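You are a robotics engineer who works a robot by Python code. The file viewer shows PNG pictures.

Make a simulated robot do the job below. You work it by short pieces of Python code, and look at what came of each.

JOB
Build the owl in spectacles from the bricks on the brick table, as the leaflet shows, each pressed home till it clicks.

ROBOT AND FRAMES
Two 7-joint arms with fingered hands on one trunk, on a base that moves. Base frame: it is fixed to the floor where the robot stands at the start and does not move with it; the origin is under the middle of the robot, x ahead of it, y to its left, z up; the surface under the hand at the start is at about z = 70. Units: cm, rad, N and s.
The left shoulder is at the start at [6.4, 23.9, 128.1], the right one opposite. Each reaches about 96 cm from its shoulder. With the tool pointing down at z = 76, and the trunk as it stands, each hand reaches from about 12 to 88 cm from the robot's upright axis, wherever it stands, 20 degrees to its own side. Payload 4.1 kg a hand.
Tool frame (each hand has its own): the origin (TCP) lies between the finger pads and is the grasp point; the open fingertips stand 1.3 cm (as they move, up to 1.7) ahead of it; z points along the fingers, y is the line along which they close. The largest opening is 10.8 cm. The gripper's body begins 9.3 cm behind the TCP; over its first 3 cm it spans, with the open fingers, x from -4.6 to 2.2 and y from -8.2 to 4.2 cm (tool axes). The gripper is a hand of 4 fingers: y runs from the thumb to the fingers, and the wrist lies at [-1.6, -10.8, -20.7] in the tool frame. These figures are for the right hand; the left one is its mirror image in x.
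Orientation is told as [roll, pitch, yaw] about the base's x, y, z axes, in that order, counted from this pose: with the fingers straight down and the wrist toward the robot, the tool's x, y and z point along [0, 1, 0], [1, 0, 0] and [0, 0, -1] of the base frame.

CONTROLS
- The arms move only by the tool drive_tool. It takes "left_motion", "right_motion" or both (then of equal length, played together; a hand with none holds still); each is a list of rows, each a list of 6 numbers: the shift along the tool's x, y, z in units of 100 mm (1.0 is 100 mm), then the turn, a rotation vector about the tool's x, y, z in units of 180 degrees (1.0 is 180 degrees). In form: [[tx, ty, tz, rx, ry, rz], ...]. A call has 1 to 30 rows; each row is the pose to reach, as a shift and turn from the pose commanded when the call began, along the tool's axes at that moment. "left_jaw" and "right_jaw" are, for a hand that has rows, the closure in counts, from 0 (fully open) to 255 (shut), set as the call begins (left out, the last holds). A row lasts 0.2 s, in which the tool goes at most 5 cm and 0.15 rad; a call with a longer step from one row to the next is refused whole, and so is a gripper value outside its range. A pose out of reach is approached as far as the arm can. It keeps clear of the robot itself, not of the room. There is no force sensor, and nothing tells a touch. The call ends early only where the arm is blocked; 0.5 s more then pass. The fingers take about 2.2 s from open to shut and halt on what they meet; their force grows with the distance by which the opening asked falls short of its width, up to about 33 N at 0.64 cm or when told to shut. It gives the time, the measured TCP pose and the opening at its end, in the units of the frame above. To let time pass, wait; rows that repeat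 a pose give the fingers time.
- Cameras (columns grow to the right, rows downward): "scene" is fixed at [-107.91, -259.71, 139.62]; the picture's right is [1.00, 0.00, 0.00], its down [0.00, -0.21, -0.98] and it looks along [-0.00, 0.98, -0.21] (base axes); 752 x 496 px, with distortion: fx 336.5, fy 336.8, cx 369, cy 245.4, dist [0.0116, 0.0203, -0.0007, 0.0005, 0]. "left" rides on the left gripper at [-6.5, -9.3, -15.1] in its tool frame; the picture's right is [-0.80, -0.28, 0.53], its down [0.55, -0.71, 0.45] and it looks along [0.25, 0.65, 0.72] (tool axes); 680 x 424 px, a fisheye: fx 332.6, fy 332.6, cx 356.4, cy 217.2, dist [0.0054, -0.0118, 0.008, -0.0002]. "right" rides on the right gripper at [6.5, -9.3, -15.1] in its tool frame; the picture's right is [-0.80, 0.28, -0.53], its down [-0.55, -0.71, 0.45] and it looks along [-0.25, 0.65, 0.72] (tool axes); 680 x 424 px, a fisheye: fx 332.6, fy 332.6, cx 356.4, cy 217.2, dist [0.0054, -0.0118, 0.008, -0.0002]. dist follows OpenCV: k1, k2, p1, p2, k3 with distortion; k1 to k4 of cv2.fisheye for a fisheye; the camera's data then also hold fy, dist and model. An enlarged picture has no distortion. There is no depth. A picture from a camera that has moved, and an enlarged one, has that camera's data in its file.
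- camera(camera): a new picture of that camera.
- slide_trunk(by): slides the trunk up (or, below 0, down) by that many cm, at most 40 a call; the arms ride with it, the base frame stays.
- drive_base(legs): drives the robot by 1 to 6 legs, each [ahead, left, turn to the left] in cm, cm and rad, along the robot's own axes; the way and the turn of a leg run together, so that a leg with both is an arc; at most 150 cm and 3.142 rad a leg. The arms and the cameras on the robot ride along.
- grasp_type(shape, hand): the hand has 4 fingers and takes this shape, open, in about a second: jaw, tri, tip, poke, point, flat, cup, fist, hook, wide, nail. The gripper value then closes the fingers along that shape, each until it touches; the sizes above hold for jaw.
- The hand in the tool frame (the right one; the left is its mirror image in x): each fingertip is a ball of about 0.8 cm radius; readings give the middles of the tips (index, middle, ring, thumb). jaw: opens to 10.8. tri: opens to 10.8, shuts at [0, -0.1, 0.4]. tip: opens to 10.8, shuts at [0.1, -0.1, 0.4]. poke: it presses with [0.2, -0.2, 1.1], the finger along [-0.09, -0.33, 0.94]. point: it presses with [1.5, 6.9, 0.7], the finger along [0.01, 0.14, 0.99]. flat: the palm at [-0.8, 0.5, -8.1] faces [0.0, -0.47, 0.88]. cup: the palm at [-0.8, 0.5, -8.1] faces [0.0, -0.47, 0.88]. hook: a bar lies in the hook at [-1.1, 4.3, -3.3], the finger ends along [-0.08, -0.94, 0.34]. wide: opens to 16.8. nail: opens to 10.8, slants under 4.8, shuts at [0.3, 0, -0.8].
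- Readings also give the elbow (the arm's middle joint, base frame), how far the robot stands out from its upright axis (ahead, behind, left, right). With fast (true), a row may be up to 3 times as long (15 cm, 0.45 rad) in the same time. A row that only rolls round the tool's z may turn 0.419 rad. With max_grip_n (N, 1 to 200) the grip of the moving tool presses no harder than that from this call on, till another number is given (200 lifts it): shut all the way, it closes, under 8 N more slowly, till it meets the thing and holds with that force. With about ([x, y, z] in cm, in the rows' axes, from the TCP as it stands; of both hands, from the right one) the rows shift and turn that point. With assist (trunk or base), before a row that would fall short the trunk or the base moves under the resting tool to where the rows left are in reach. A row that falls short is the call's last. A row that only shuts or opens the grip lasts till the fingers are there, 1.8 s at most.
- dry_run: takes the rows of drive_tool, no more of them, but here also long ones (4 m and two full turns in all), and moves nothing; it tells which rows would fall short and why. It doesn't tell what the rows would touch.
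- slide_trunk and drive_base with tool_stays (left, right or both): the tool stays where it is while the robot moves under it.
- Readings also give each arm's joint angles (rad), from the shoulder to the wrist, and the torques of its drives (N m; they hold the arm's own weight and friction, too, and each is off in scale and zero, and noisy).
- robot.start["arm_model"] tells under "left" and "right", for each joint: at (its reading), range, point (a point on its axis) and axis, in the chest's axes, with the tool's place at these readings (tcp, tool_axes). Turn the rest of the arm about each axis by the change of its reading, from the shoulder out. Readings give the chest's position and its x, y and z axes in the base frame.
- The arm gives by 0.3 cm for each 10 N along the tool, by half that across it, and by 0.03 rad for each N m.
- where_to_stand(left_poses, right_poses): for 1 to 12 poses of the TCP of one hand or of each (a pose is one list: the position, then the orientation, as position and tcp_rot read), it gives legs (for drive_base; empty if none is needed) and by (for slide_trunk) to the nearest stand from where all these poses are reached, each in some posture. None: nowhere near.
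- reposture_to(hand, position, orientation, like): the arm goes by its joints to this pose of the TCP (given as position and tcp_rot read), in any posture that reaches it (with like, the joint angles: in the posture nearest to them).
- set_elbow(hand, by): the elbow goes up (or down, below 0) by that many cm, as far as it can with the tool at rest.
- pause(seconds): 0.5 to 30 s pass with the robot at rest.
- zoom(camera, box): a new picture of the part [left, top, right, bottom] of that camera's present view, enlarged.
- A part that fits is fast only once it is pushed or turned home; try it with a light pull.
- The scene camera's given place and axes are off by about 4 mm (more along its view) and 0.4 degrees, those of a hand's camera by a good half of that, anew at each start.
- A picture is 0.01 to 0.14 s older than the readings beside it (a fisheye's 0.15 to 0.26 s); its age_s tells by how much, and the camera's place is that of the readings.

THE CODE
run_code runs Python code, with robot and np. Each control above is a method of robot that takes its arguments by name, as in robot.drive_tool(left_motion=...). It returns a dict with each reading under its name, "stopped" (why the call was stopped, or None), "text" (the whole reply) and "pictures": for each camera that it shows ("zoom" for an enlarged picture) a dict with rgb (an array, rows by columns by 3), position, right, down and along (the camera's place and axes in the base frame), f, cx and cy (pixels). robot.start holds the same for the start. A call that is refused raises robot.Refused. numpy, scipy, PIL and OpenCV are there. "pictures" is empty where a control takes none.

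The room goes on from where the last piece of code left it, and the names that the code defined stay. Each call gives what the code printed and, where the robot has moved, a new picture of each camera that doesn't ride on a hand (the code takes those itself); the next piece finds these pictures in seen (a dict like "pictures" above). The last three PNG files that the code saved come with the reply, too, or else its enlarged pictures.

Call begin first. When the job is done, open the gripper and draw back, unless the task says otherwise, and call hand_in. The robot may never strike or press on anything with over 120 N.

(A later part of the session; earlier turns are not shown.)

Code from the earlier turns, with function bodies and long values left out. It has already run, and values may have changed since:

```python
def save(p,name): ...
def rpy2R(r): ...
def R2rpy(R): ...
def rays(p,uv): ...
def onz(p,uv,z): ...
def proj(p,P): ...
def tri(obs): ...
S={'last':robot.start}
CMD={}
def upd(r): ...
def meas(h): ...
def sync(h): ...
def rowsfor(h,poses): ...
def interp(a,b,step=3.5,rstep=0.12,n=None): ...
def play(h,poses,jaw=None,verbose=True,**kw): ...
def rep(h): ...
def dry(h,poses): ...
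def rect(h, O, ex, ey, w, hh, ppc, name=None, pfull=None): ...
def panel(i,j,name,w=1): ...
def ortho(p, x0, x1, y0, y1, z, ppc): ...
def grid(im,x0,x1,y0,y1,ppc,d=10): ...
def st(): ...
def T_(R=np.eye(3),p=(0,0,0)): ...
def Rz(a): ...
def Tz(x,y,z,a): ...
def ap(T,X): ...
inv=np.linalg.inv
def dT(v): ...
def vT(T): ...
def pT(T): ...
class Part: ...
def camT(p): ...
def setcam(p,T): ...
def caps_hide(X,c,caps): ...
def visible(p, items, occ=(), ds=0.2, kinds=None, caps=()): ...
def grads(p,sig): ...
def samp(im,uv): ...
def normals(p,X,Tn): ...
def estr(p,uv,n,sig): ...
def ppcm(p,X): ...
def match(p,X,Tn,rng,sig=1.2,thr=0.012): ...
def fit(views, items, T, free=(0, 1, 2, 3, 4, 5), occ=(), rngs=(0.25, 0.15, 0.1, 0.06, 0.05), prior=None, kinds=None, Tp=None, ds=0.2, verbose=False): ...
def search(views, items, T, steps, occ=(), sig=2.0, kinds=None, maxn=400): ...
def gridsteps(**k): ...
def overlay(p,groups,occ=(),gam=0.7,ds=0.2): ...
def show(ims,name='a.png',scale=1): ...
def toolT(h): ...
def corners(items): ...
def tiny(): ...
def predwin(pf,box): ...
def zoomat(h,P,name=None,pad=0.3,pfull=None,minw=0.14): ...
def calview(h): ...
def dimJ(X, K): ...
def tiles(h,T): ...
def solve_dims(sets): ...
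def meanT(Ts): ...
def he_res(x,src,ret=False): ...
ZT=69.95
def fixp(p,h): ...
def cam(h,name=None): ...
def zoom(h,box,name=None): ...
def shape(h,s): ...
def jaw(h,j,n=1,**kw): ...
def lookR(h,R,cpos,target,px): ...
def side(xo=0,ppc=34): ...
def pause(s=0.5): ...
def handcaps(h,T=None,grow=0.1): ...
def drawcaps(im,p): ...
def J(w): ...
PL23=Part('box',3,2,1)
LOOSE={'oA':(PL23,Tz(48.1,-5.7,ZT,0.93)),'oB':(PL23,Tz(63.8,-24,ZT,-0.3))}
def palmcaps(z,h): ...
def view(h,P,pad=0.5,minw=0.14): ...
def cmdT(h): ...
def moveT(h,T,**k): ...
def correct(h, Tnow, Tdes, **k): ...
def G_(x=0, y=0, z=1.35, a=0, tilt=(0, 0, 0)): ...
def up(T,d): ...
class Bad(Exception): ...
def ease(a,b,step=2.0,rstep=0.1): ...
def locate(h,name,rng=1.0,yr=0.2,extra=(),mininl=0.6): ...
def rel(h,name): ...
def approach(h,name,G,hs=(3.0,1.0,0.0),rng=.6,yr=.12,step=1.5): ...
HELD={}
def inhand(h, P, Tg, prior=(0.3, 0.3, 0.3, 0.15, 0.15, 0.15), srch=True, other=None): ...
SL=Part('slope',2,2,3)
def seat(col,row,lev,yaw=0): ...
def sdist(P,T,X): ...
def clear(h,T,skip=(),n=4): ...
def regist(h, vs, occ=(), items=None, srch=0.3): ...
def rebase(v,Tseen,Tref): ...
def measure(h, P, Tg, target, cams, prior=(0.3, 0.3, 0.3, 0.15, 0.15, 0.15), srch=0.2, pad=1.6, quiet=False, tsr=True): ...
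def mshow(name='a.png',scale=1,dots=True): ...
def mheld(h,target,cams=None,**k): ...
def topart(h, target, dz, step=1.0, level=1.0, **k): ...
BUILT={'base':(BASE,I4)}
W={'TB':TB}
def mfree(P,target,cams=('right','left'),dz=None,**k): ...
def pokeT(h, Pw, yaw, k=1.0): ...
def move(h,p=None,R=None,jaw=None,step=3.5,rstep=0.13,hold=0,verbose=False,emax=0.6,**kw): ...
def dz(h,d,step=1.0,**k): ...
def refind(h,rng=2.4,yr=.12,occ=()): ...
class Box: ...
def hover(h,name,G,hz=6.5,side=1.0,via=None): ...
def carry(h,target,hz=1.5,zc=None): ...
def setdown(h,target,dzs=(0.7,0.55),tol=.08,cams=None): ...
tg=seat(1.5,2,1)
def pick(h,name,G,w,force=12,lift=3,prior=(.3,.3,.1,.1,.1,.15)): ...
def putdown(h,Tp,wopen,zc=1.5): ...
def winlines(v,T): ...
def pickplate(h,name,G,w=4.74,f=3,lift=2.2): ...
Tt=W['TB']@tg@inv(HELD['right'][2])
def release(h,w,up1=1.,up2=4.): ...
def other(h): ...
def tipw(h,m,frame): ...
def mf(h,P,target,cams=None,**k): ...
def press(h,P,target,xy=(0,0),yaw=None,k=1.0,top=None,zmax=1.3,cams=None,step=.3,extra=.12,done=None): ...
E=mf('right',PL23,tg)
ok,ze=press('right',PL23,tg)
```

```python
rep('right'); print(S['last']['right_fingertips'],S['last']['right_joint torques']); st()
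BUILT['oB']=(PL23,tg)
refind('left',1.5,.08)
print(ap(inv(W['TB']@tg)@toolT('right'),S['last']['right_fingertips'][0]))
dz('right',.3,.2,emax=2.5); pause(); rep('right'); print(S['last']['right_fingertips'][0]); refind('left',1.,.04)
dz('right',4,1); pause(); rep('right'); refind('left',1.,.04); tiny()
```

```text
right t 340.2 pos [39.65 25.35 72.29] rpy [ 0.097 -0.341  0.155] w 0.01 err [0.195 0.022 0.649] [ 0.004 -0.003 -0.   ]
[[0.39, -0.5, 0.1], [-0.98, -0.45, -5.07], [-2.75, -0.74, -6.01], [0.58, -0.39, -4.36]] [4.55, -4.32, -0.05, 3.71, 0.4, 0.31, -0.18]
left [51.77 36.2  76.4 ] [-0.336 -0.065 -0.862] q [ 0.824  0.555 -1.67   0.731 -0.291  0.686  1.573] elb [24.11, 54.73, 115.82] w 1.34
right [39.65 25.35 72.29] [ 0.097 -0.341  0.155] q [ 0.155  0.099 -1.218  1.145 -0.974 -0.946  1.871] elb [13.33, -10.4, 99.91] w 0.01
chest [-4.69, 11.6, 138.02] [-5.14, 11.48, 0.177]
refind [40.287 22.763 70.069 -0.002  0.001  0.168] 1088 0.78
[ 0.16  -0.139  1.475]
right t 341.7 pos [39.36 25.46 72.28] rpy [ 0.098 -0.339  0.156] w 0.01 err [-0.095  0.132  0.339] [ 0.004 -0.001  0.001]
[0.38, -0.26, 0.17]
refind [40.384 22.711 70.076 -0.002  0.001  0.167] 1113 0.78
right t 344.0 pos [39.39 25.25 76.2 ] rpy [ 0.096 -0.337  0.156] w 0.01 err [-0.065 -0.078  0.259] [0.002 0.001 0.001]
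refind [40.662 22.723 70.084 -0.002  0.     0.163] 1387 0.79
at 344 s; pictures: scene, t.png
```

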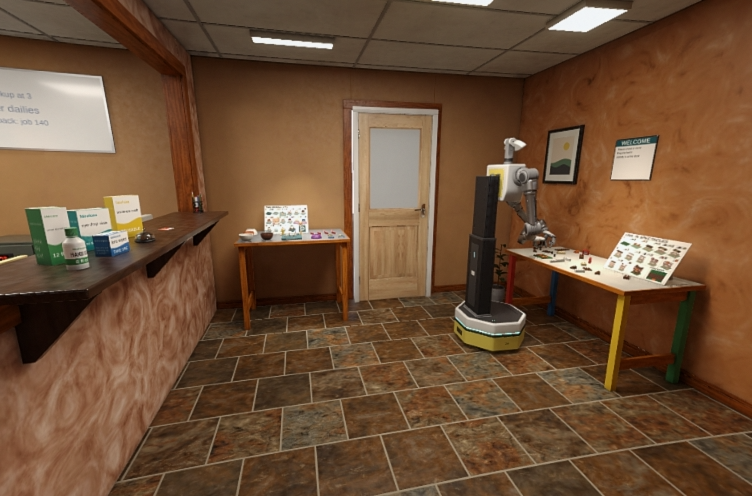

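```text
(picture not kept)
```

```python
E=measure('right',PL23,W['TB']@tg,tg,('right','left'))
PARK={'right':([43,-8,86],[0,0,.3]),'left':([37,48,86],[0,0,0.])}
def topz(): return max(corners([(P,W['TB']@L)])[:,2].max() for P,L in BUILT.values())
def park(h):
    z=max(topz()+4.5,82)
    if CMD[h][0][2]<z: dz(h,z-CMD[h][0][2],2.5)
    p=np.array(PARK[h][0],float); p[2]=max(p[2],z); move(h,p,PARK[h][1])
def obspose(h,target,off=(6.6,20.5),dzc=None,px=(540,190),yaw=-0.87):
    s=1 if h=='left' else -1; c=(W['TB']@target)[:3,3]; a=pT(W['TB'])[5]
    cp=ap(W['TB'],[off[0],off[1]*s,0]); cp[2]=max(92,c[2]+14) if dzc is None else c[2]+dzc
    tgt=(c+ap(W['TB'],[0,0,c[2]-ZT]))/2
    return lookR(h,rpy2R([0,0,a+yaw*s]),cp,tgt,px if h=='left' else (712.8-px[0],px[1]))
def observe(h,target,**k):
    P_,R_=obspose(h,target,**k); print('obs',P_,R2rpy(R_),clear(h,T_(R_,P_),n=3))
    if clear(h,T_(R_,P_))[0][0]<1.5: raise Bad('observer too close')
    z=max(CMD[h][0][2],P_[2]); move(h,np.r_[P_[:2],z],R_); move(h,P_,R_)
park('right'); dz('left',5,2)
shape('left','tri'); jaw('left',J(4.8),max_grip_n=200)
G=G_(z=1.45)
hover('left','b26',G,hz=6); im=locate('left','b26',1.,.24); st()
locate('left','gB',.3,.04,mininl=0); show([im,winlines(S['vleft'],LOOSE['gB'][1])],scale=.7)
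```

```text
right model [40.572 22.499 70.017  0.159] 1641 0.92   left model [40.662 22.718 70.079  0.163] 2132 0.84
  part-seat [-0.001 -0.004  0.008 -0.005  0.002 -0.001] 613 0.89 sd [0.006 0.007 0.008]
left hand would fall short: row 1, 2 (row 1: the arm is stretched; short by 6.9 cm and 0.122 rad; the last pose is in reach with the trunk moved by -25.0 cm; with assist the robot looks for a place from which the rows are in reach)
large error left t 356.4 pos [69.44 21.85 81.31] rpy [-0.037  0.002 -0.598] w 4.63 err [-2.091  1.703  0.101] [-0.03   0.022 -0.038]
large error left t 357.2 pos [69.3  21.94 81.12] rpy [-0.035  0.002 -0.597] w 4.63 err [-2.231  1.793  3.72 ] [-0.028  0.021 -0.037]
b26 [71.328 19.418 69.97   0.     0.    -0.557] 455 0.94 0.0088
left [69.28 21.96 81.1 ] [-0.035  0.002 -0.597] q [ 1.136  0.04  -2.543  0.298  0.454  0.382  1.869] elb [32.17, 35.91, 118.78] w 4.63
right [42.96 -8.02 86.29] [ 0.001 -0.002  0.299] q [ 0.052  0.986 -0.956  2.122 -0.051 -0.965  1.187] elb [14.83, -40.01, 114.76] w 0.01
chest [-4.46, 11.36, 137.91] [-5.13, 11.48, 0.177]
gB [67.808  2.935 69.968  0.     0.    -0.697] 219 0.97 0.0096
at 358 s; pictures: scene, a.png
```

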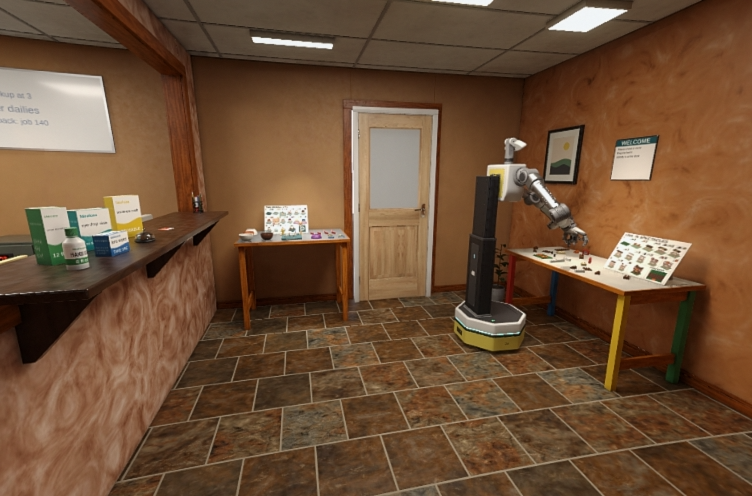

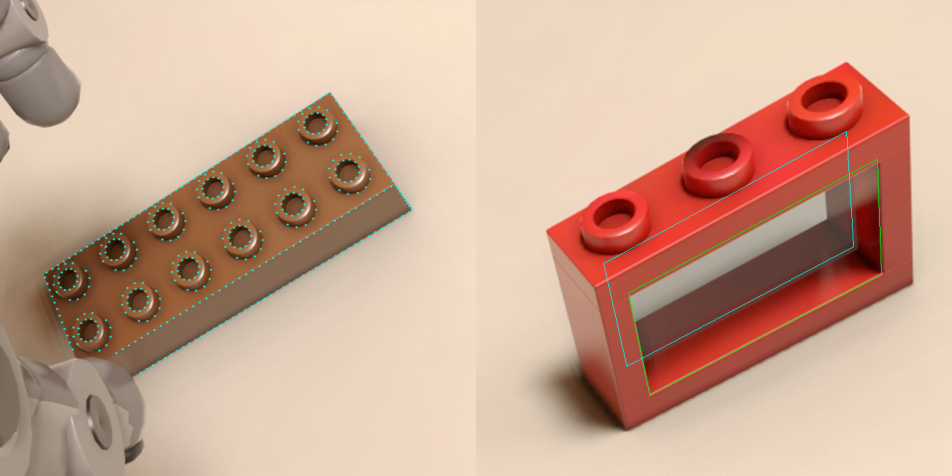

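```python
sync('left'); move('left',[55,32,92],[0,0,-0.3],emax=9); rep('left'); sync('left')
move('right',[42,-12,92],[0,0,.3])
def trunk(z,**k):
    d=z-S['last']['chest position'][2]
    if abs(d)>.5: r=upd(robot.slide_trunk(by=float(d),**k)); sync('left'); sync('right'); print('trunk',r['stopped'])
def base(a,l,t=0,**k):
    r=upd(robot.drive_base(legs=[[a,l,t]],**k)); sync('left'); sync('right'); print('base',r['stopped'],r['robot x, y, heading'])
base(10,0); trunk(130); st()
_hover=hover
def reach(h,Ts):
    t=dry(h,[(T[:3,3],T[:3,:3]) for T in Ts]).split('\n')[0]
    if not t.startswith('every'): raise Bad(t)
def hover(h,name,G,hz=6.5,side=1.0,via=None):
    T=LOOSE[name][1]@G; Th=up(T,hz); Th[:3,3]-=T[:3,0]*side*(1 if h=='right' else -1)
    zc=max(CMD[h][0][2],Th[2,3],via or 0)
    reach(h,[up(Th,zc-Th[2,3]),Th,up(T,-.5)])
    if zc>CMD[h][0][2]+.1: dz(h,zc-CMD[h][0][2],2.5)
    move(h,np.r_[Th[:2,3],zc],Th[:3,:3])
    if zc>Th[2,3]+.1: moveT(h,Th,step=2.5)
    pause()
hover('left','b26',G,hz=6); im=locate('left','b26',1.,.24); st(); tiny()
```

```text
left t 359.8 pos [54.81 32.01 92.06] rpy [-0.004 -0.006 -0.3  ] w 4.63 err [-0.19  0.01  0.06] [-0.006 -0.005 -0.   ]
base None [5.05, 13.12, 0.173]
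trunk None
left [64.66 33.68 84.25] [-0.004 -0.005 -0.3  ] q [ 1.433  0.721 -2.244  1.717  0.038 -0.524  2.079] elb [42.14, 58.7, 129.51] w 4.63
right [ 51.91 -10.36  84.54] [ 0.001 -0.004  0.299] q [ 0.005  1.182 -0.888  2.288  0.024 -0.953  1.218] elb [24.11, -42.79, 113.26] w 0.01
chest [5.17, 13.08, 130.18] [5.03, 13.11, 0.173]
b26 [71.268 19.413 69.968  0.     0.    -0.557] 420 0.88 0.0093
left [71.86 20.25 77.37] [-0.005  0.    -0.559] q [ 1.34   0.323 -2.208  1.182  0.187 -0.22   1.871] elb [45.86, 45.6, 121.37] w 4.63
right [ 51.78 -10.42  84.22] [ 0.001 -0.002  0.299] q [ 0.007  1.183 -0.888  2.292  0.028 -0.958  1.218] elb [24.3, -42.85, 113.24] w 0.01
chest [5.27, 13.13, 130.13] [5.03, 13.11, 0.173]
at 368 s; pictures: scene, t.png
```

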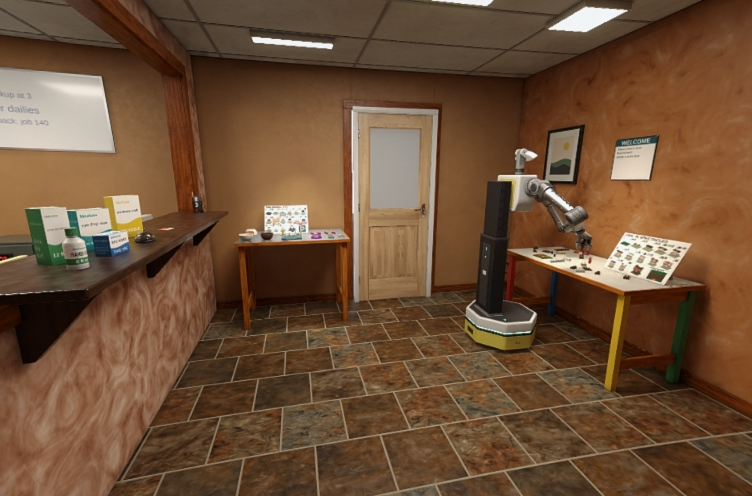

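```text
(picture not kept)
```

```python
pick('left','b26',G,3.14,force=20,lift=4)
PARK={'right':([47,-10,86],[0,0,.3]),'left':([42,50,86],[0,0,0.])}
tg=seat(3.5,2.5,2)
carry('left',tg,hz=1.5); observe('right',tg); pause(); st()
E=mheld('left',tg); mshow('b.png',.7)
```

```text
[(0.17, 'table'), (9.17, 't24'), (9.4, 'gA'), (11.61, 'gB')]
b26 [71.27  19.415 69.966  0.     0.    -0.557] 420 0.89 0.0089
b26 [71.301 19.502 69.996  0.     0.    -0.558] 360 0.93 0.0095
  rel [-0.016  0.012  4.417  0.003  0.002  0.003]
b26 [71.288 19.487 69.997  0.     0.    -0.557] 314 0.94 0.0111
  rel [0.032 0.038 1.462 0.002 0.001 0.002]
2.4 [[-0.87, 1.95, 0.55], [0.89, 2.0, 0.43], [2.7, -0.53, -7.0], [0.13, -2.37, 0.25]]
inhand [-0.2   -0.037 -1.416  0.026  0.003 -0.03 ] {'n': 299, 'inl': 0.95, 'rms': 0.0092, 'sd': array([0.032, 0.015, 0.044, 0.007, 0.007, 0.004])}
place [40.752 22.608 72.645 -0.026 -0.002  0.19 ] [(0.63, 'M:base'), (0.73, 'M:oB'), (0.8, 'M:oA'), (1.67, 'table')]
obs [54.526 12.606 75.825] [ 0.361 -0.042  1.217] [(2.5, 'wA'), (4.84, 'table'), (7.16, 'w18')]
left [40.69 22.78 74.04] [-0.026 -0.005  0.187] q [ 0.948  0.433 -2.166  2.021  0.005 -1.552  2.398] elb [37.3, 52.36, 108.64] w 2.42
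right [54.42 12.59 75.61] [ 0.364 -0.04   1.216] q [ 0.799  0.838 -1.501  1.773  1.354 -0.379  0.   ] elb [46.1, -27.47, 112.93] w 0.01
chest [5.42, 13.07, 130.09] [5.03, 13.11, 0.173]
   left model [40.671 22.504 69.978  0.162] 1328 0.9   right model [40.837 22.548 69.96   0.159] 1499 0.88
  part-seat [-0.12   0.206  1.368 -0.009  0.009  0.001] 863 0.95 sd [0.008 0.007 0.007]
at 388 s; pictures: scene, a.png, b.png
```

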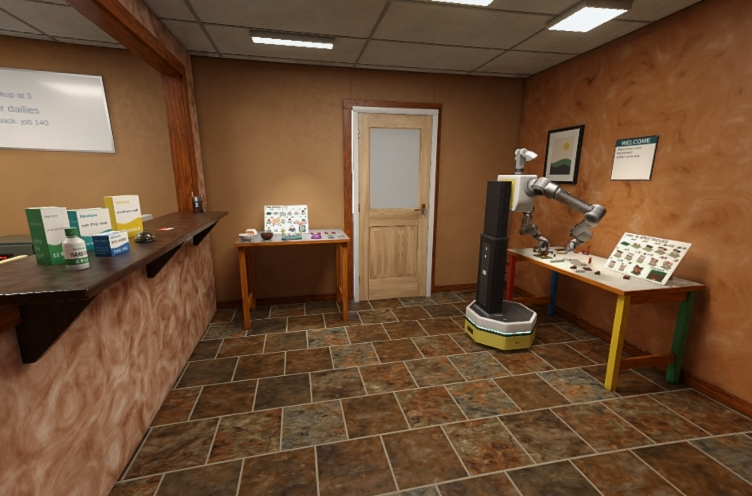

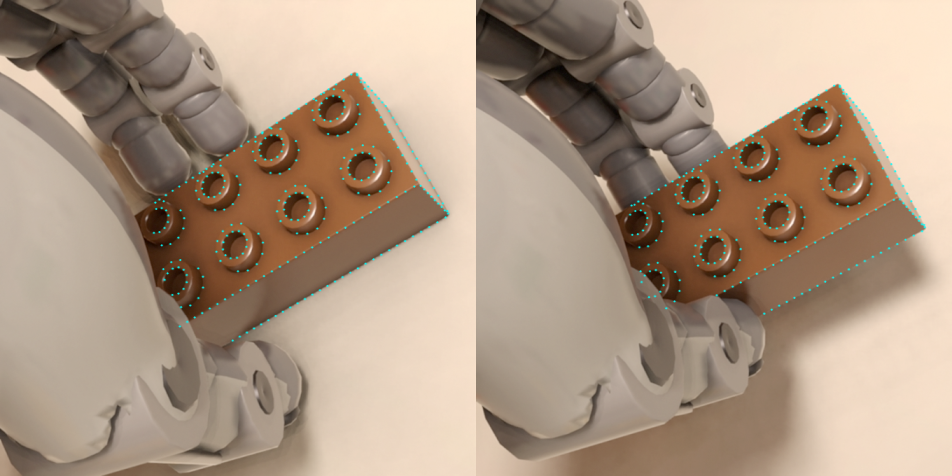

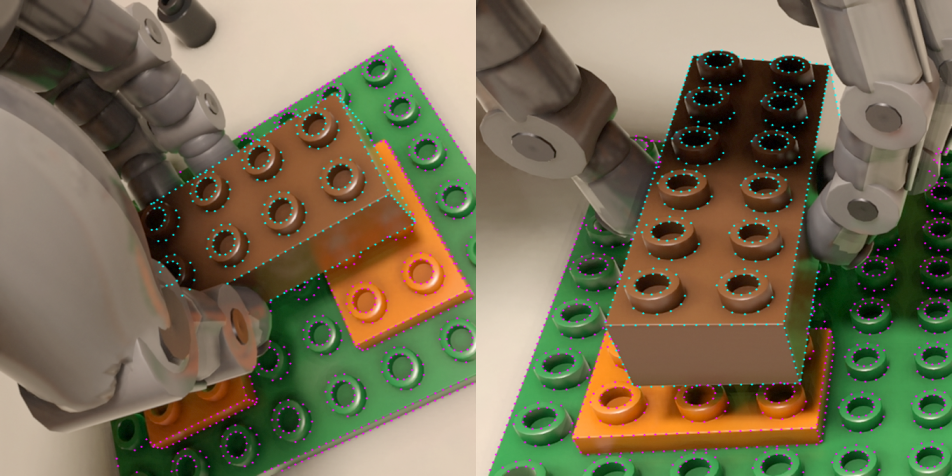

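```python
def pushheld(h,target,zmax=1.3,step=.3,cams=None,extra=.12,slipmax=.45):
    m=W['last']; z00=m['tool'][2,3]-CMD[h][0][2]; L0=HELD[h][2].copy(); E=m['E']; ok=False
    dz(h,0.2-E[2,3],.2,emax=2.5); pause()
    for i in range(9):
        E=mheld(h,target,cams,quiet=True,tsr=False); m=W['last']; ze=m['tool'][2,3]-CMD[h][0][2]-z00; sl=(L0[:3,3]-HELD[h][2][:3,3])[2]; e=pT(E)
        print('     give %.2f slip %.2f'%(ze,sl),'base',pT(W['TB'])[[0,1,5]])
        if e[2]<.04: ok=True; break
        if ze>zmax or sl>slipmax or np.hypot(e[0],e[1])>.15 or np.abs(e[3:5]).max()>.12: break
        dz(h,-min(step,max(.15,e[2]+.05)),.3,emax=2.5); pause()
    if ok and extra: dz(h,-extra,.2,emax=2.5); pause(); ze+=extra
    dz(h,max(ze-.08,0.01),.3,emax=2.5); pause()
    return ok
E=setdown('left',tg,dzs=(.6,))
ok=pushheld('left',tg); print(ok); E=mheld('left',tg); mshow('b.png',.7)
```

```text
part-seat [-0.074  0.016  0.62  -0.001  0.001  0.001] 868 0.95 sd [0.008 0.007 0.007]
  part-seat [ 0.01  -0.001  0.343 -0.    -0.    -0.001] 860 0.94 sd [0.008 0.007 0.007]
     give 0.13 slip 0.03 base [40.691 22.531  0.163]
  part-seat [ 0.012 -0.001  0.323  0.     0.001 -0.001] 866 0.94 sd [0.008 0.007 0.007]
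     give 0.41 slip 0.07 base [40.707 22.513  0.162]
  part-seat [ 0.013 -0.001  0.304  0.002 -0.    -0.001] 858 0.95 sd [0.008 0.007 0.007]
     give 0.64 slip 0.13 base [40.728 22.4    0.164]
  part-seat [ 0.01  -0.002  0.272  0.004 -0.009 -0.001] 852 0.95 sd [0.008 0.007 0.007]
     give 0.76 slip 0.20 base [40.676 22.475  0.164]
  part-seat [ 0.016  0.002  0.052  0.009 -0.012 -0.001] 852 0.95 sd [0.008 0.007 0.007]
     give 0.83 slip 0.23 base [40.626 22.39   0.164]
  part-seat [ 0.012 -0.001  0.002 -0.    -0.003 -0.   ] 853 0.95 sd [0.008 0.007 0.008]
     give 0.89 slip 0.29 base [40.749 22.514  0.164]
True
   left model [40.713 22.516 70.016  0.162] 1269 0.92   right model [40.755 22.51  69.985  0.159] 1297 0.9
  part-seat [ 0.013 -0.001  0.001 -0.    -0.003 -0.001] 852 0.95 sd [0.008 0.007 0.008]
at 402 s; pictures: scene, b.png
```

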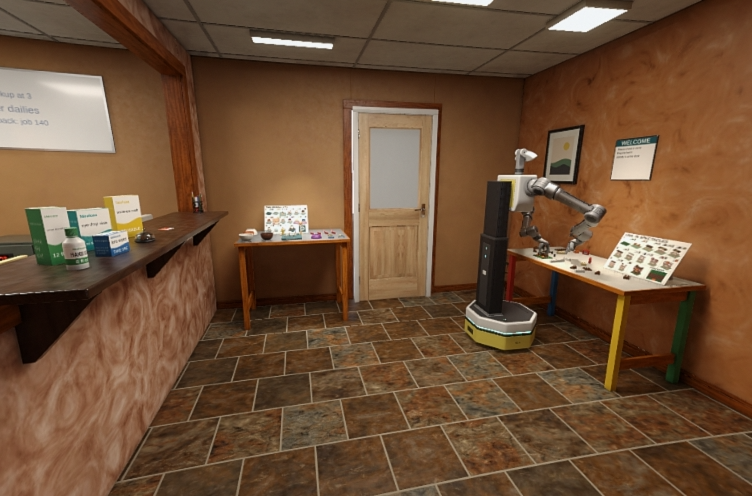

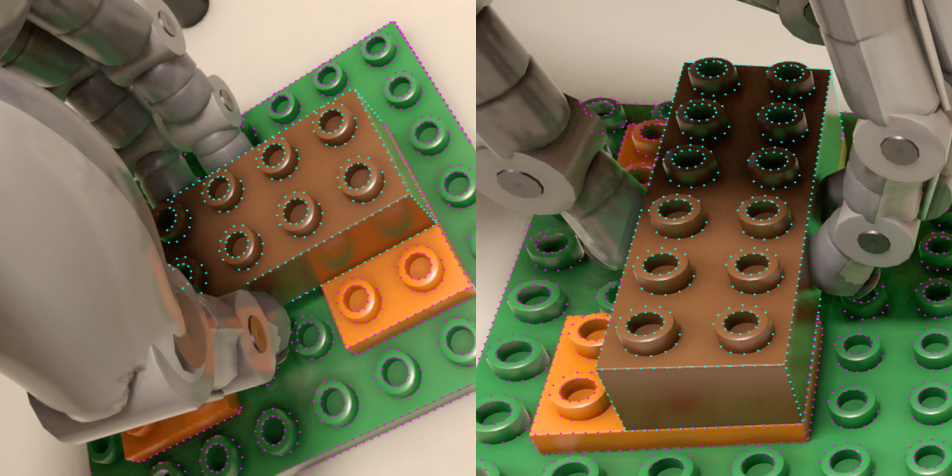

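```python
def finish(h,target,w,cams=None):
    n,P,L=release(h,w); E=mf(h,P,target,cams); e=pT(E)
    if abs(e[2])<.05 and np.abs(e[3:]).max()<.02 and np.hypot(e[0],e[1])<.06: BUILT[n]=(P,target); print(n,'HOME')
    else: print(n,'NOT HOME')
finish('left',tg,4.6)
def canreach(h,T):
    # via a high point straight above
    return dry(h,[(T[:3,3]+[0,0,8],T[:3,:3]),(T[:3,3]-[0,0,.5],T[:3,:3])]).split('\n')[0][:170]
for n in ('t24','s2','s3','s4'):
    for h in ('left','right'):
        for a in ((0,np.pi) if n=='t24' else (np.pi/2,-np.pi/2)):
            T=LOOSE[n][1]@G_(z=1.45,a=a); print(n,h,round(a,2),'yaw %.2f'%R2rpy(T[:3,:3])[2],canreach(h,T))
tiny()
```

```text
left model [40.524 22.479 70.029  0.16 ] 1660 0.91   right model [40.716 22.453 70.004  0.157] 1869 0.9
  part-seat [ 0.004 -0.002  0.003 -0.    -0.002  0.   ] 944 0.97 sd [0.006 0.007 0.007]
b26 HOME
t24 left 0 yaw 1.36 every row is in reach
t24 left 3.14 yaw -1.78 every row is in reach
t24 right 0 yaw 1.36 every row is in reach
t24 right 3.14 yaw -1.78 right hand would fall short: row 1, 2 (row 1: the arm would meet the robot's body; short by 2.1 cm and 0.279 rad; the last pose is in reach with the trunk moved by -20.0 
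s2 left 1.57 yaw -2.06 every row is in reach
s2 left -1.57 yaw 1.09 every row is in reach
s2 right 1.57 yaw -2.06 right hand would fall short: row 1, 2 (row 1: the arm would meet the robot's body; short by 7.5 cm and 0.716 rad; the last pose is in reach with the trunk moved by -35.0 
s2 right -1.57 yaw 1.09 right hand would fall short: row 1, 2 (row 1: the arm would meet the other arm; short by 4.5 cm and 0.052 rad; the last pose is in reach with the trunk moved by -20.0 cm;
s3 left 1.57 yaw 0.30 left hand would fall short: row 1, 2 (row 1: the arm would meet the robot's body; short by 7.7 cm and 0.035 rad; no clear posture reaches the last pose from here; it does
s3 left -1.57 yaw -2.84 left hand would fall short: row 1, 2 (row 1: the arm would meet the other arm; short by 11.2 cm and 0.942 rad; the last pose is in reach with the trunk moved by -40.0 cm;
s3 right 1.57 yaw 0.30 every row is in reach
s3 right -1.57 yaw -2.84 every row is in reach
s4 left 1.57 yaw 1.04 left hand would fall short: row 1, 2 (row 1: the arm would meet the robot's body; short by 26.2 cm and 0.419 rad; no clear posture reaches the last pose from here; it doe
s4 left -1.57 yaw -2.10 left hand would fall short: row 1, 2 (row 1: the arm would meet the other arm; short by 22.6 cm and 0.995 rad; no clear posture reaches the last pose from here; it does w
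s4 right 1.57 yaw 1.04 every row is in reach
s4 right -1.57 yaw -2.10 every row is in reach
at 408 s; pictures: scene, t.png
```

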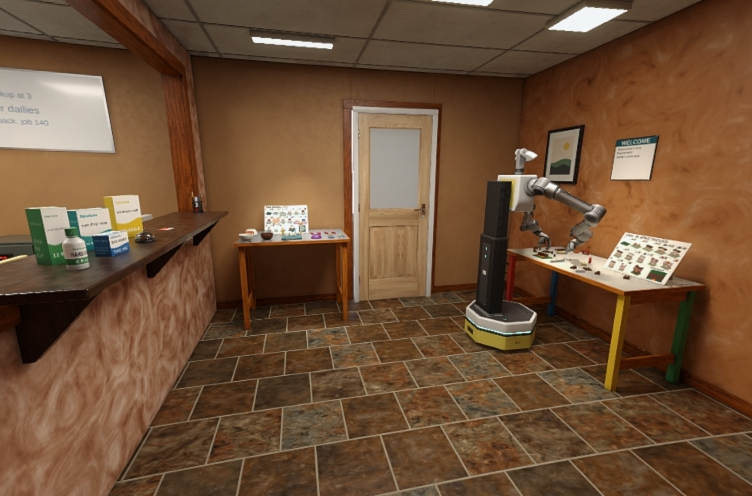

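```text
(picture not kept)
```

```python
park('right'); jaw('left',J(4.8))
G=G_(z=1.5); hover('left','t24',G,hz=6,via=81); st()
pick('left','t24',G,3.14,force=20,lift=5)
tg=seat(3.5,2.5,5)
carry('left',tg,hz=1.5); observe('right',tg); pause()
E=mheld('left',tg); mshow('b.png',.6)
```

```text
left [61.25 34.02 77.34] [0.    0.    1.354] q [ 0.96   0.4   -1.559  1.517  0.689 -1.759  2.639] elb [39.08, 50.51, 110.23] w 4.79
right [46.95 -9.93 85.82] [0.004 0.003 0.3  ] q [-0.099  1.206 -0.883  2.412 -0.066 -1.018  1.25 ] elb [21.12, -43.93, 114.28] w 0.01
chest [5.22, 13.03, 130.04] [5.03, 13.11, 0.173]
[(0.33, 'table'), (4.47, 'pA'), (4.82, 'rB'), (7.14, 'p38')]
t24 [62.323 33.723 69.962  0.     0.     1.359] 326 0.9 0.013
t24 [62.36  33.777 69.975  0.     0.     1.36 ] 288 0.88 0.0124
  rel [-0.084 -0.048  4.46  -0.003 -0.003  0.003]
t24 [62.356 33.905 69.982  0.     0.     1.36 ] 242 0.83 0.013
  rel [ 0.001 -0.004  1.512 -0.003 -0.003  0.004]
2.51 [[-0.99, 1.9, 0.43], [0.93, 1.87, 0.37], [2.64, -0.4, -7.15], [0.04, -2.34, 0.26]]
inhand [-0.219 -0.072 -1.426 -0.     0.013 -0.005] {'n': 226, 'inl': 0.9, 'rms': 0.0114, 'sd': array([0.042, 0.02 , 0.056, 0.008, 0.009, 0.006])}
place [40.71  22.582 74.579  0.    -0.013  0.165] [(0.45, 'M:b26'), (2.42, 'M:oA'), (2.43, 'M:oB'), (2.68, 'M:base')]
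obs [54.158 13.335 76.192] [ 0.393 -0.078  1.22 ] [(2.88, 'wA'), (5.22, 'table'), (7.64, 'w18')]
   left model [40.571 22.468 69.952  0.16 ] 1407 0.91   right model [40.683 22.459 70.038  0.158] 1571 0.89
  part-seat [-0.135  0.191  1.327  0.008 -0.008  0.005] 626 0.97 sd [0.009 0.009 0.008]
at 438 s; pictures: scene, a.png, b.png
```

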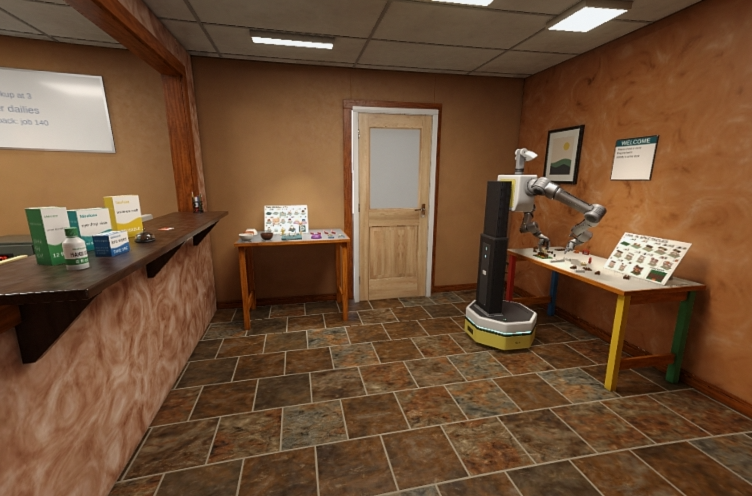

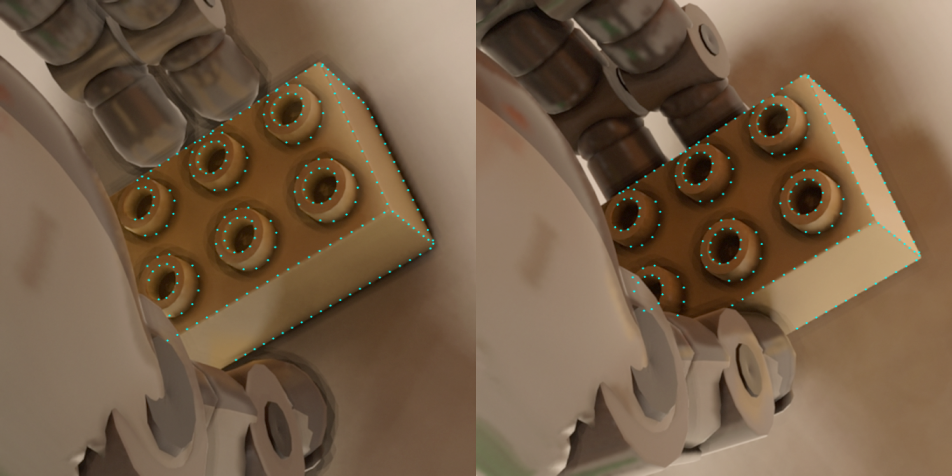

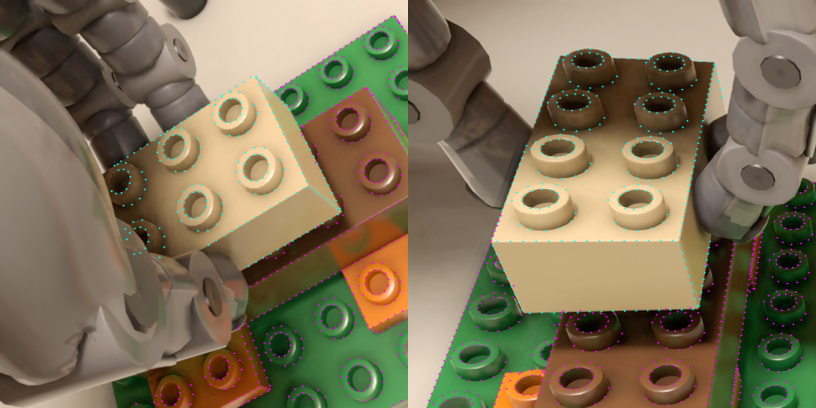

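```python
def seatit(h,target,w,cams=None,**k):
    E=setdown(h,target,dzs=(.6,),cams=cams); ok=pushheld(h,target,cams=cams,**k)
    if not ok: mshow('bad.png',.7); raise Bad('not home')
    finish(h,target,w,cams); mshow('c.png',.6)
seatit('left',tg,4.6)
G=G_(x=.1,z=1.38,a=-np.pi/2); hover('left','s2',G,hz=6,via=81); st(); im=locate('left','s2',.6,.12)
LOOSE['s1']=(SL,Tz(49.8,54.5,ZT,0.2)); pf=cam('left'); im2,_=ortho(pf,45,55,49,59,71,40); grid(im2,45,55,49,59,40,d=2).save('b.png')
```

```text
part-seat [ 0.084 -0.009  0.611  0.    -0.004  0.006] 626 0.96 sd [0.009 0.009 0.008]
  part-seat [-0.05   0.039  0.674  0.002  0.002 -0.003] 630 0.95 sd [0.009 0.009 0.008]
  part-seat [ 0.008  0.001  0.333  0.004 -0.002 -0.002] 630 0.97 sd [0.009 0.009 0.008]
     give 0.01 slip 0.06 base [40.524 22.471  0.156]
  part-seat [ 0.006 -0.001  0.318  0.001  0.001 -0.002] 628 0.96 sd [0.009 0.009 0.008]
     give 0.26 slip 0.11 base [40.532 22.404  0.156]
  part-seat [ 0.01  -0.002  0.29   0.002 -0.008 -0.004] 629 0.98 sd [0.009 0.009 0.008]
     give 0.50 slip 0.16 base [40.615 22.402  0.154]
  part-seat [ 0.012  0.002  0.016  0.008 -0.001 -0.004] 628 0.97 sd [0.009 0.009 0.008]
     give 0.63 slip 0.18 base [40.598 22.38   0.155]
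   left model [40.532 22.422 70.024  0.15 ] 1675 0.9   right model [40.633 22.466 70.019  0.146] 1649 0.92
  part-seat [ 0.007  0.001  0.012  0.005 -0.    -0.002] 736 0.98 sd [0.007 0.008 0.007]
t24 HOME
left [42.39 42.53 77.28] [-0.002  0.003  1.083] q [ 0.81   0.799 -1.85   2.15   0.328 -1.773  2.754] elb [29.66, 64.22, 111.6] w 4.72
right [53.92 13.33 75.85] [ 0.399 -0.076  1.22 ] q [ 0.808  0.834 -1.501  1.766  1.487 -0.349 -0.11 ] elb [46.32, -26.95, 112.93] w 0.01
chest [5.17, 13.36, 130.12] [5.03, 13.11, 0.173]
s2 [43.413 41.842 69.977  0.     0.     2.659] 172 0.98 0.0113
at 461 s; pictures: scene, c.png, b.png
```

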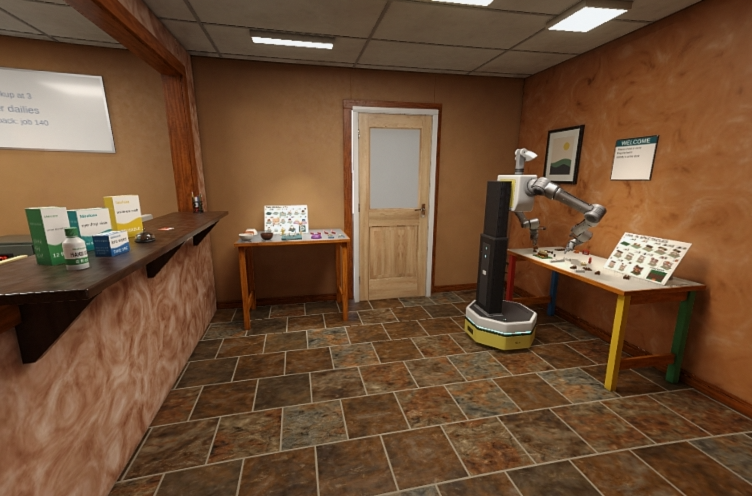

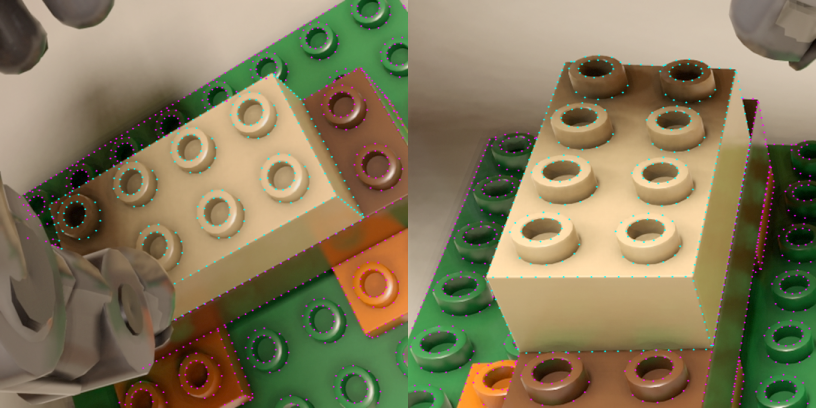

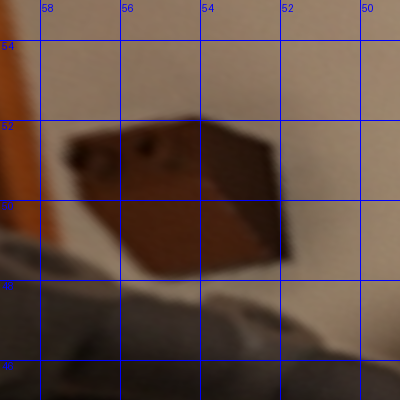

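```python
LOOSE['s1']=(SL,Tz(49.9,53.7,ZT,0.15))
pick('left','s2',G,3.14,force=14,lift=5)
tg=seat(6.5,2.5,5,np.pi/2)
def shifted(target,d): return T_(p=d)@target
carry('left',shifted(tg,(0,-.5,0)),hz=2.6); observe('right',tg); pause()
E=mheld('left',tg); mshow('b.png',.6)
```

```text
[(0.18, 'table'), (4.02, 'pA'), (6.31, 's1'), (8.63, 'M:base')]
s2 [43.414 41.841 69.976  0.     0.     2.66 ] 172 0.97 0.0111
s2 [43.358 41.744 69.958  0.     0.     2.66 ] 152 0.97 0.0091
  rel [ 0.095 -0.046  4.333  0.001  0.002 -1.569]
s2 [43.418 41.842 69.963  0.     0.     2.661] 142 0.9 0.0105
  rel [ 0.141  0.052  1.401  0.001  0.001 -1.571]
2.67 [[-1.02, 2.13, 0.41], [0.9, 2.01, 0.4], [2.67, -0.51, -7.09], [0.06, -2.22, 0.29]]
inhand [-0.062 -0.128 -1.373 -0.005  0.023  1.584] {'n': 107, 'inl': 0.9, 'rms': 0.0091, 'sd': array([0.029, 0.06 , 0.076, 0.019, 0.014, 0.01 ])}
place [41.381 17.287 74.525  0.023  0.006  0.137] [(0.43, 'M:b26'), (0.46, 'M:t24'), (2.13, 'M:oA'), (2.6, 'M:base')]
obs [53.974 12.192 75.601] [ 0.371 -0.02   1.224] [(2.3, 'wA'), (4.61, 'table'), (6.45, 'w18')]
   left model [40.584 22.367 69.922  0.149] 1043 0.91   right model [40.734 22.611 69.984  0.146] 1187 0.89
  part-seat [-0.437  0.005  2.491  0.003 -0.001  0.013] 296 0.95 sd [0.013 0.014 0.012]
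at 478 s; pictures: scene, a.png, b.png
```

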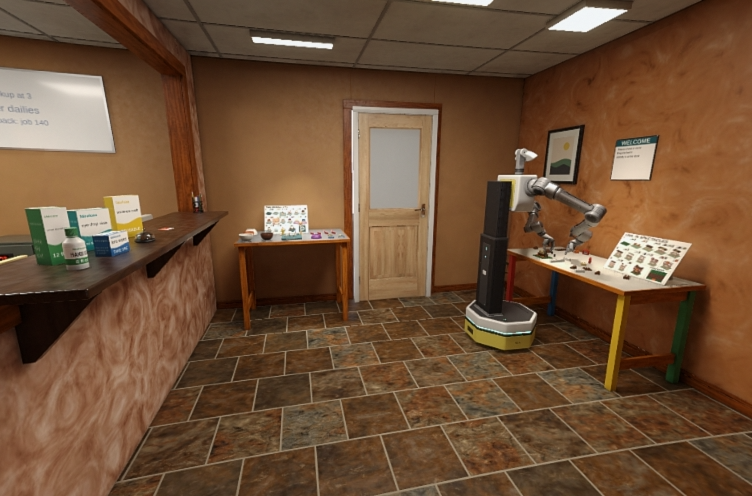

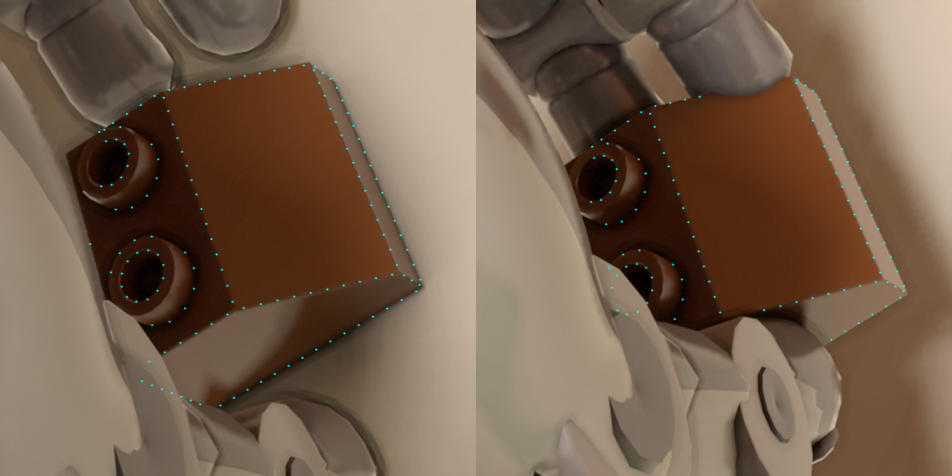

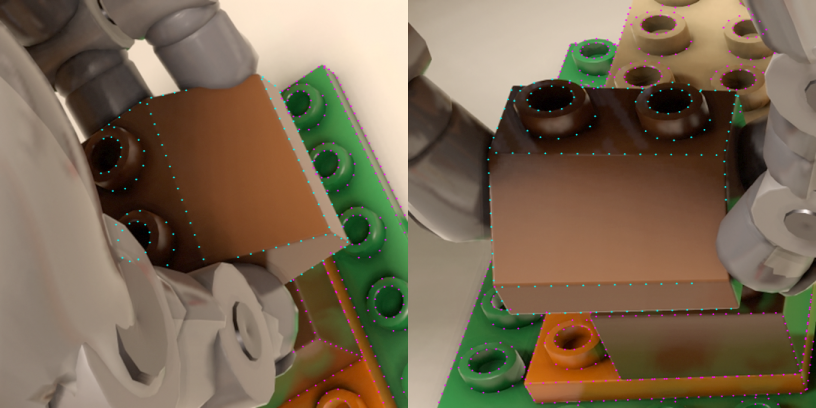

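```python
def sidein(h,target,gap,w,cams=None,**k):
    topart(h,shifted(target,gap),.7,step=.7); pause(); E=mheld(h,target,cams,quiet=True)
    seatit(h,target,w,cams,**k)
sidein('left',tg,(0,-.3,0),4.6,extra=.25)
```

```text
part-seat [-0.351  0.107  0.725  0.004  0.012 -0.013] 298 0.93 sd [0.013 0.014 0.012]
  part-seat [-0.001 -0.046  0.67   0.012 -0.017 -0.019] 290 0.91 sd [0.014 0.015 0.013]
  part-seat [-0.023 -0.021  0.603  0.005  0.001  0.002] 300 0.94 sd [0.013 0.014 0.012]
  part-seat [-0.008 -0.003  0.307 -0.009 -0.014 -0.002] 303 0.96 sd [0.013 0.014 0.012]
     give 0.15 slip -0.01 base [40.462 22.548  0.147]
  part-seat [ 0.003 -0.008  0.119 -0.009 -0.051  0.001] 306 0.94 sd [0.013 0.015 0.013]
     give 0.25 slip 0.02 base [40.457 22.494  0.15 ]
  part-seat [ 0.005 -0.011  0.003 -0.001 -0.054  0.002] 307 0.96 sd [0.012 0.015 0.012]
     give 0.31 slip 0.04 base [40.496 22.489  0.15 ]
   left model [40.549 22.557 69.996  0.151] 1246 0.9   right model [40.73  22.62  69.989  0.146] 1564 0.92
  part-seat [ 0.009 -0.016  0.006 -0.007 -0.038 -0.001] 402 0.96 sd [0.012 0.01  0.011]
s2 NOT HOME
at 495 s; pictures: scene, c.png
```

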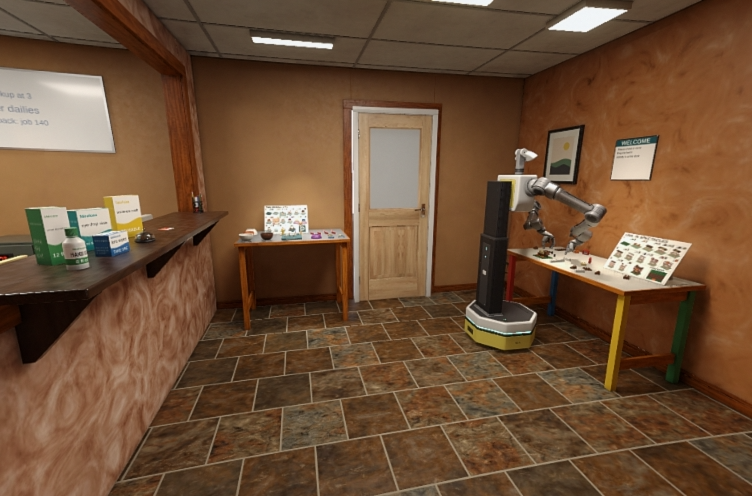

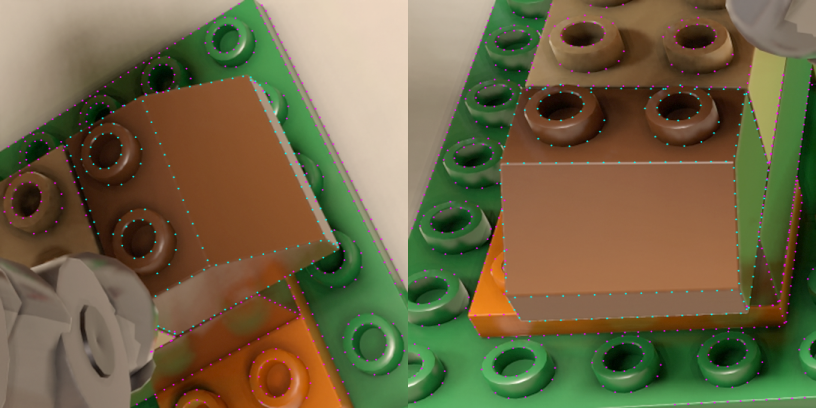

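```python
def unload(h,ze,P,target,cams=None,up2=4):
    dz(h,ze+.6,.5,emax=2.5); dz(h,up2,1.5); pause()
    try: E=mf(h,P,target,cams)
    except Bad: refind(other(h),1.8,.08); E=mf(h,P,target,cams)
    return E
ok,ze=press('left',SL,tg,xy=(1.0,0),k=1.15,zmax=.5,done=.012,extra=.1,step=.2); print(ok,ze)
E=unload('left',ze,SL,tg); mshow('c.png',.6)
```

```text
clear [(0.1, 'M:t24'), (1.3, 'M:b26'), (3.21, 'M:oA'), (3.85, 'M:base')]
  part-seat [ 0.005 -0.005  0.01  -0.003 -0.035 -0.002] 384 0.93 sd [0.01  0.01  0.009]
  part-seat [-0.007 -0.003  0.013  0.005 -0.006 -0.003] 352 0.93 sd [0.01  0.01  0.009]
     tip [ 1.018 -0.107  2.958] give 0.30 base [40.636 22.504  0.148]
  part-seat [-0.004 -0.01   0.018  0.006  0.004 -0.002] 351 0.95 sd [0.01  0.01  0.009]
     tip [ 1.031 -0.129  2.948] give 0.48 base [40.579 22.479  0.15 ]
  part-seat [-0.01  -0.005 -0.003 -0.003  0.008 -0.003] 351 0.93 sd [0.01  0.01  0.009]
     tip [ 1.033 -0.022  2.912] give 0.56 base [40.506 22.462  0.15 ]
True 0.663588576435734
   left model [40.629 22.499 70.003  0.15 ] 1097 0.94   right model [40.687 22.507 70.019  0.148] 1827 0.91
  part-seat [-0.003 -0.002 -0.003 -0.003  0.008 -0.002] 420 0.95 sd [0.01  0.009 0.008]
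at 509 s; pictures: scene, c.png
```

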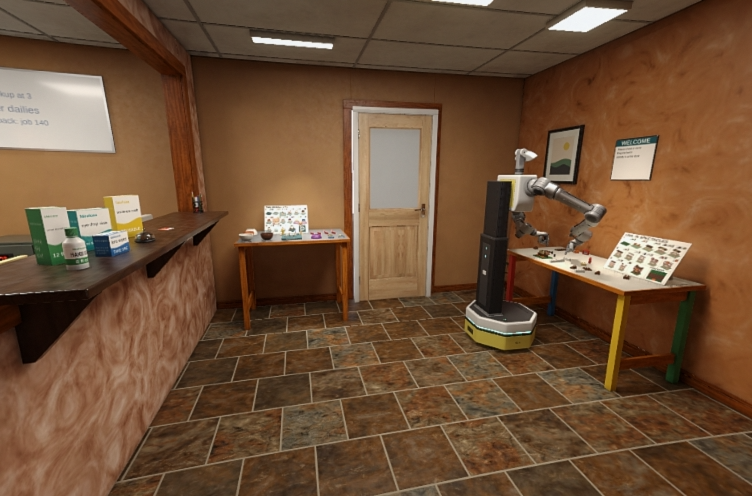

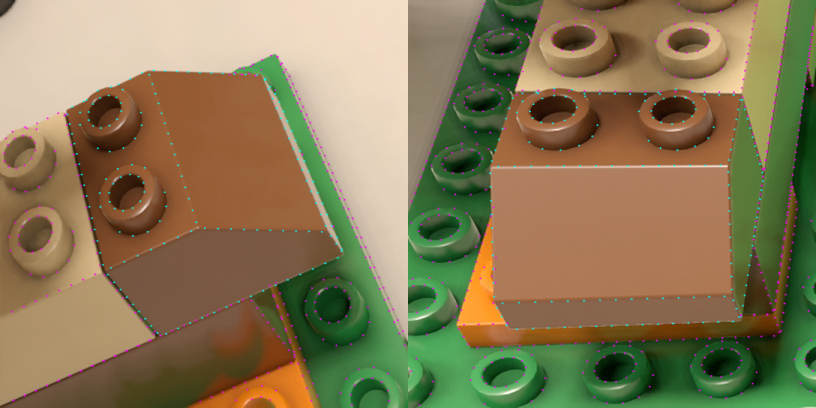

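```python
BUILT['s2']=(SL,tg)
park('left'); park('right')
shape('right','tip'); jaw('right',J(4.8),max_grip_n=200)
G=G_(x=.7,z=1.5,a=np.pi/2); hover('right','s3',G,hz=6); im=locate('right','s3',1.,.24)
for n in ('t22',): locate('right',n,.8,.2,mininl=0)
st()
pick('right','s3',G,3.14,force=16,lift=5)
tg=seat(.5,2.5,5,-np.pi/2)
carry('right',shifted(tg,(0,.5,0)),hz=2.6,zc=81); observe('left',tg); pause()
E=mheld('right',tg); mshow('b.png',.6)
```

```text
s3 [ 45.129 -13.449  69.964   0.      0.     -1.281] 172 1.0 0.0082
t22 [58.032 -5.    69.98   0.     0.    -0.354] 209 0.96 0.0109
left [42.16 49.99 85.9 ] [-0.001 -0.006 -0.001] q [ 0.949  1.374 -2.03   2.262 -0.279 -0.853  1.96 ] elb [19.28, 74.93, 128.01] w 0.0
right [ 45.61 -14.92  77.28] [-0.001  0.     0.298] q [-0.234  1.161 -0.859  2.138 -0.23  -0.731  1.304] elb [17.48, -43.71, 112.94] w 4.79
chest [5.13, 13.19, 129.94] [5.03, 13.11, 0.173]
[(0.33, 'table'), (2.56, 'pB'), (5.54, 'wB'), (8.7, 't22')]
s3 [ 45.127 -13.454  69.969   0.      0.     -1.281] 172 0.99 0.008
s3 [ 45.061 -13.576  69.964   0.      0.     -1.282] 161 0.96 0.009
  rel [ 0.617 -0.039  4.494 -0.002  0.003  1.572]
s3 [ 45.132 -13.42   69.991   0.      0.     -1.283] 172 0.91 0.0126
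  rel [ 0.721 -0.063  1.6    0.007  0.001  1.573]
2.81 [[0.09, 2.12, 0.42], [-0.89, -0.27, -6.26], [-2.73, -0.46, -7.04], [-0.05, -2.11, 0.26]]
inhand [-0.002  0.78  -1.554  0.001  0.007 -1.556] {'n': 149, 'inl': 0.95, 'rms': 0.0108, 'sd': array([0.024, 0.044, 0.058, 0.013, 0.013, 0.009])}
place [39.945 26.978 74.709 -0.007  0.001  0.134] [(0.6, 'M:t24'), (0.62, 'M:b26'), (2.27, 'M:oB'), (2.8, 'M:base')]
obs [50.551 36.655 75.699] [-0.362 -0.017 -0.921] [(4.56, 'pA'), (4.73, 'table'), (4.82, 'rB')]
   right model [40.482 22.415 70.062  0.147] 1121 0.81   left model [40.517 22.642 70.127  0.15 ] 1411 0.76
  part-seat [-0.606 -0.017  2.35  -0.007 -0.004 -0.001] 369 0.96 sd [0.011 0.011 0.01 ]
at 546 s; pictures: scene, a.png, b.png
```

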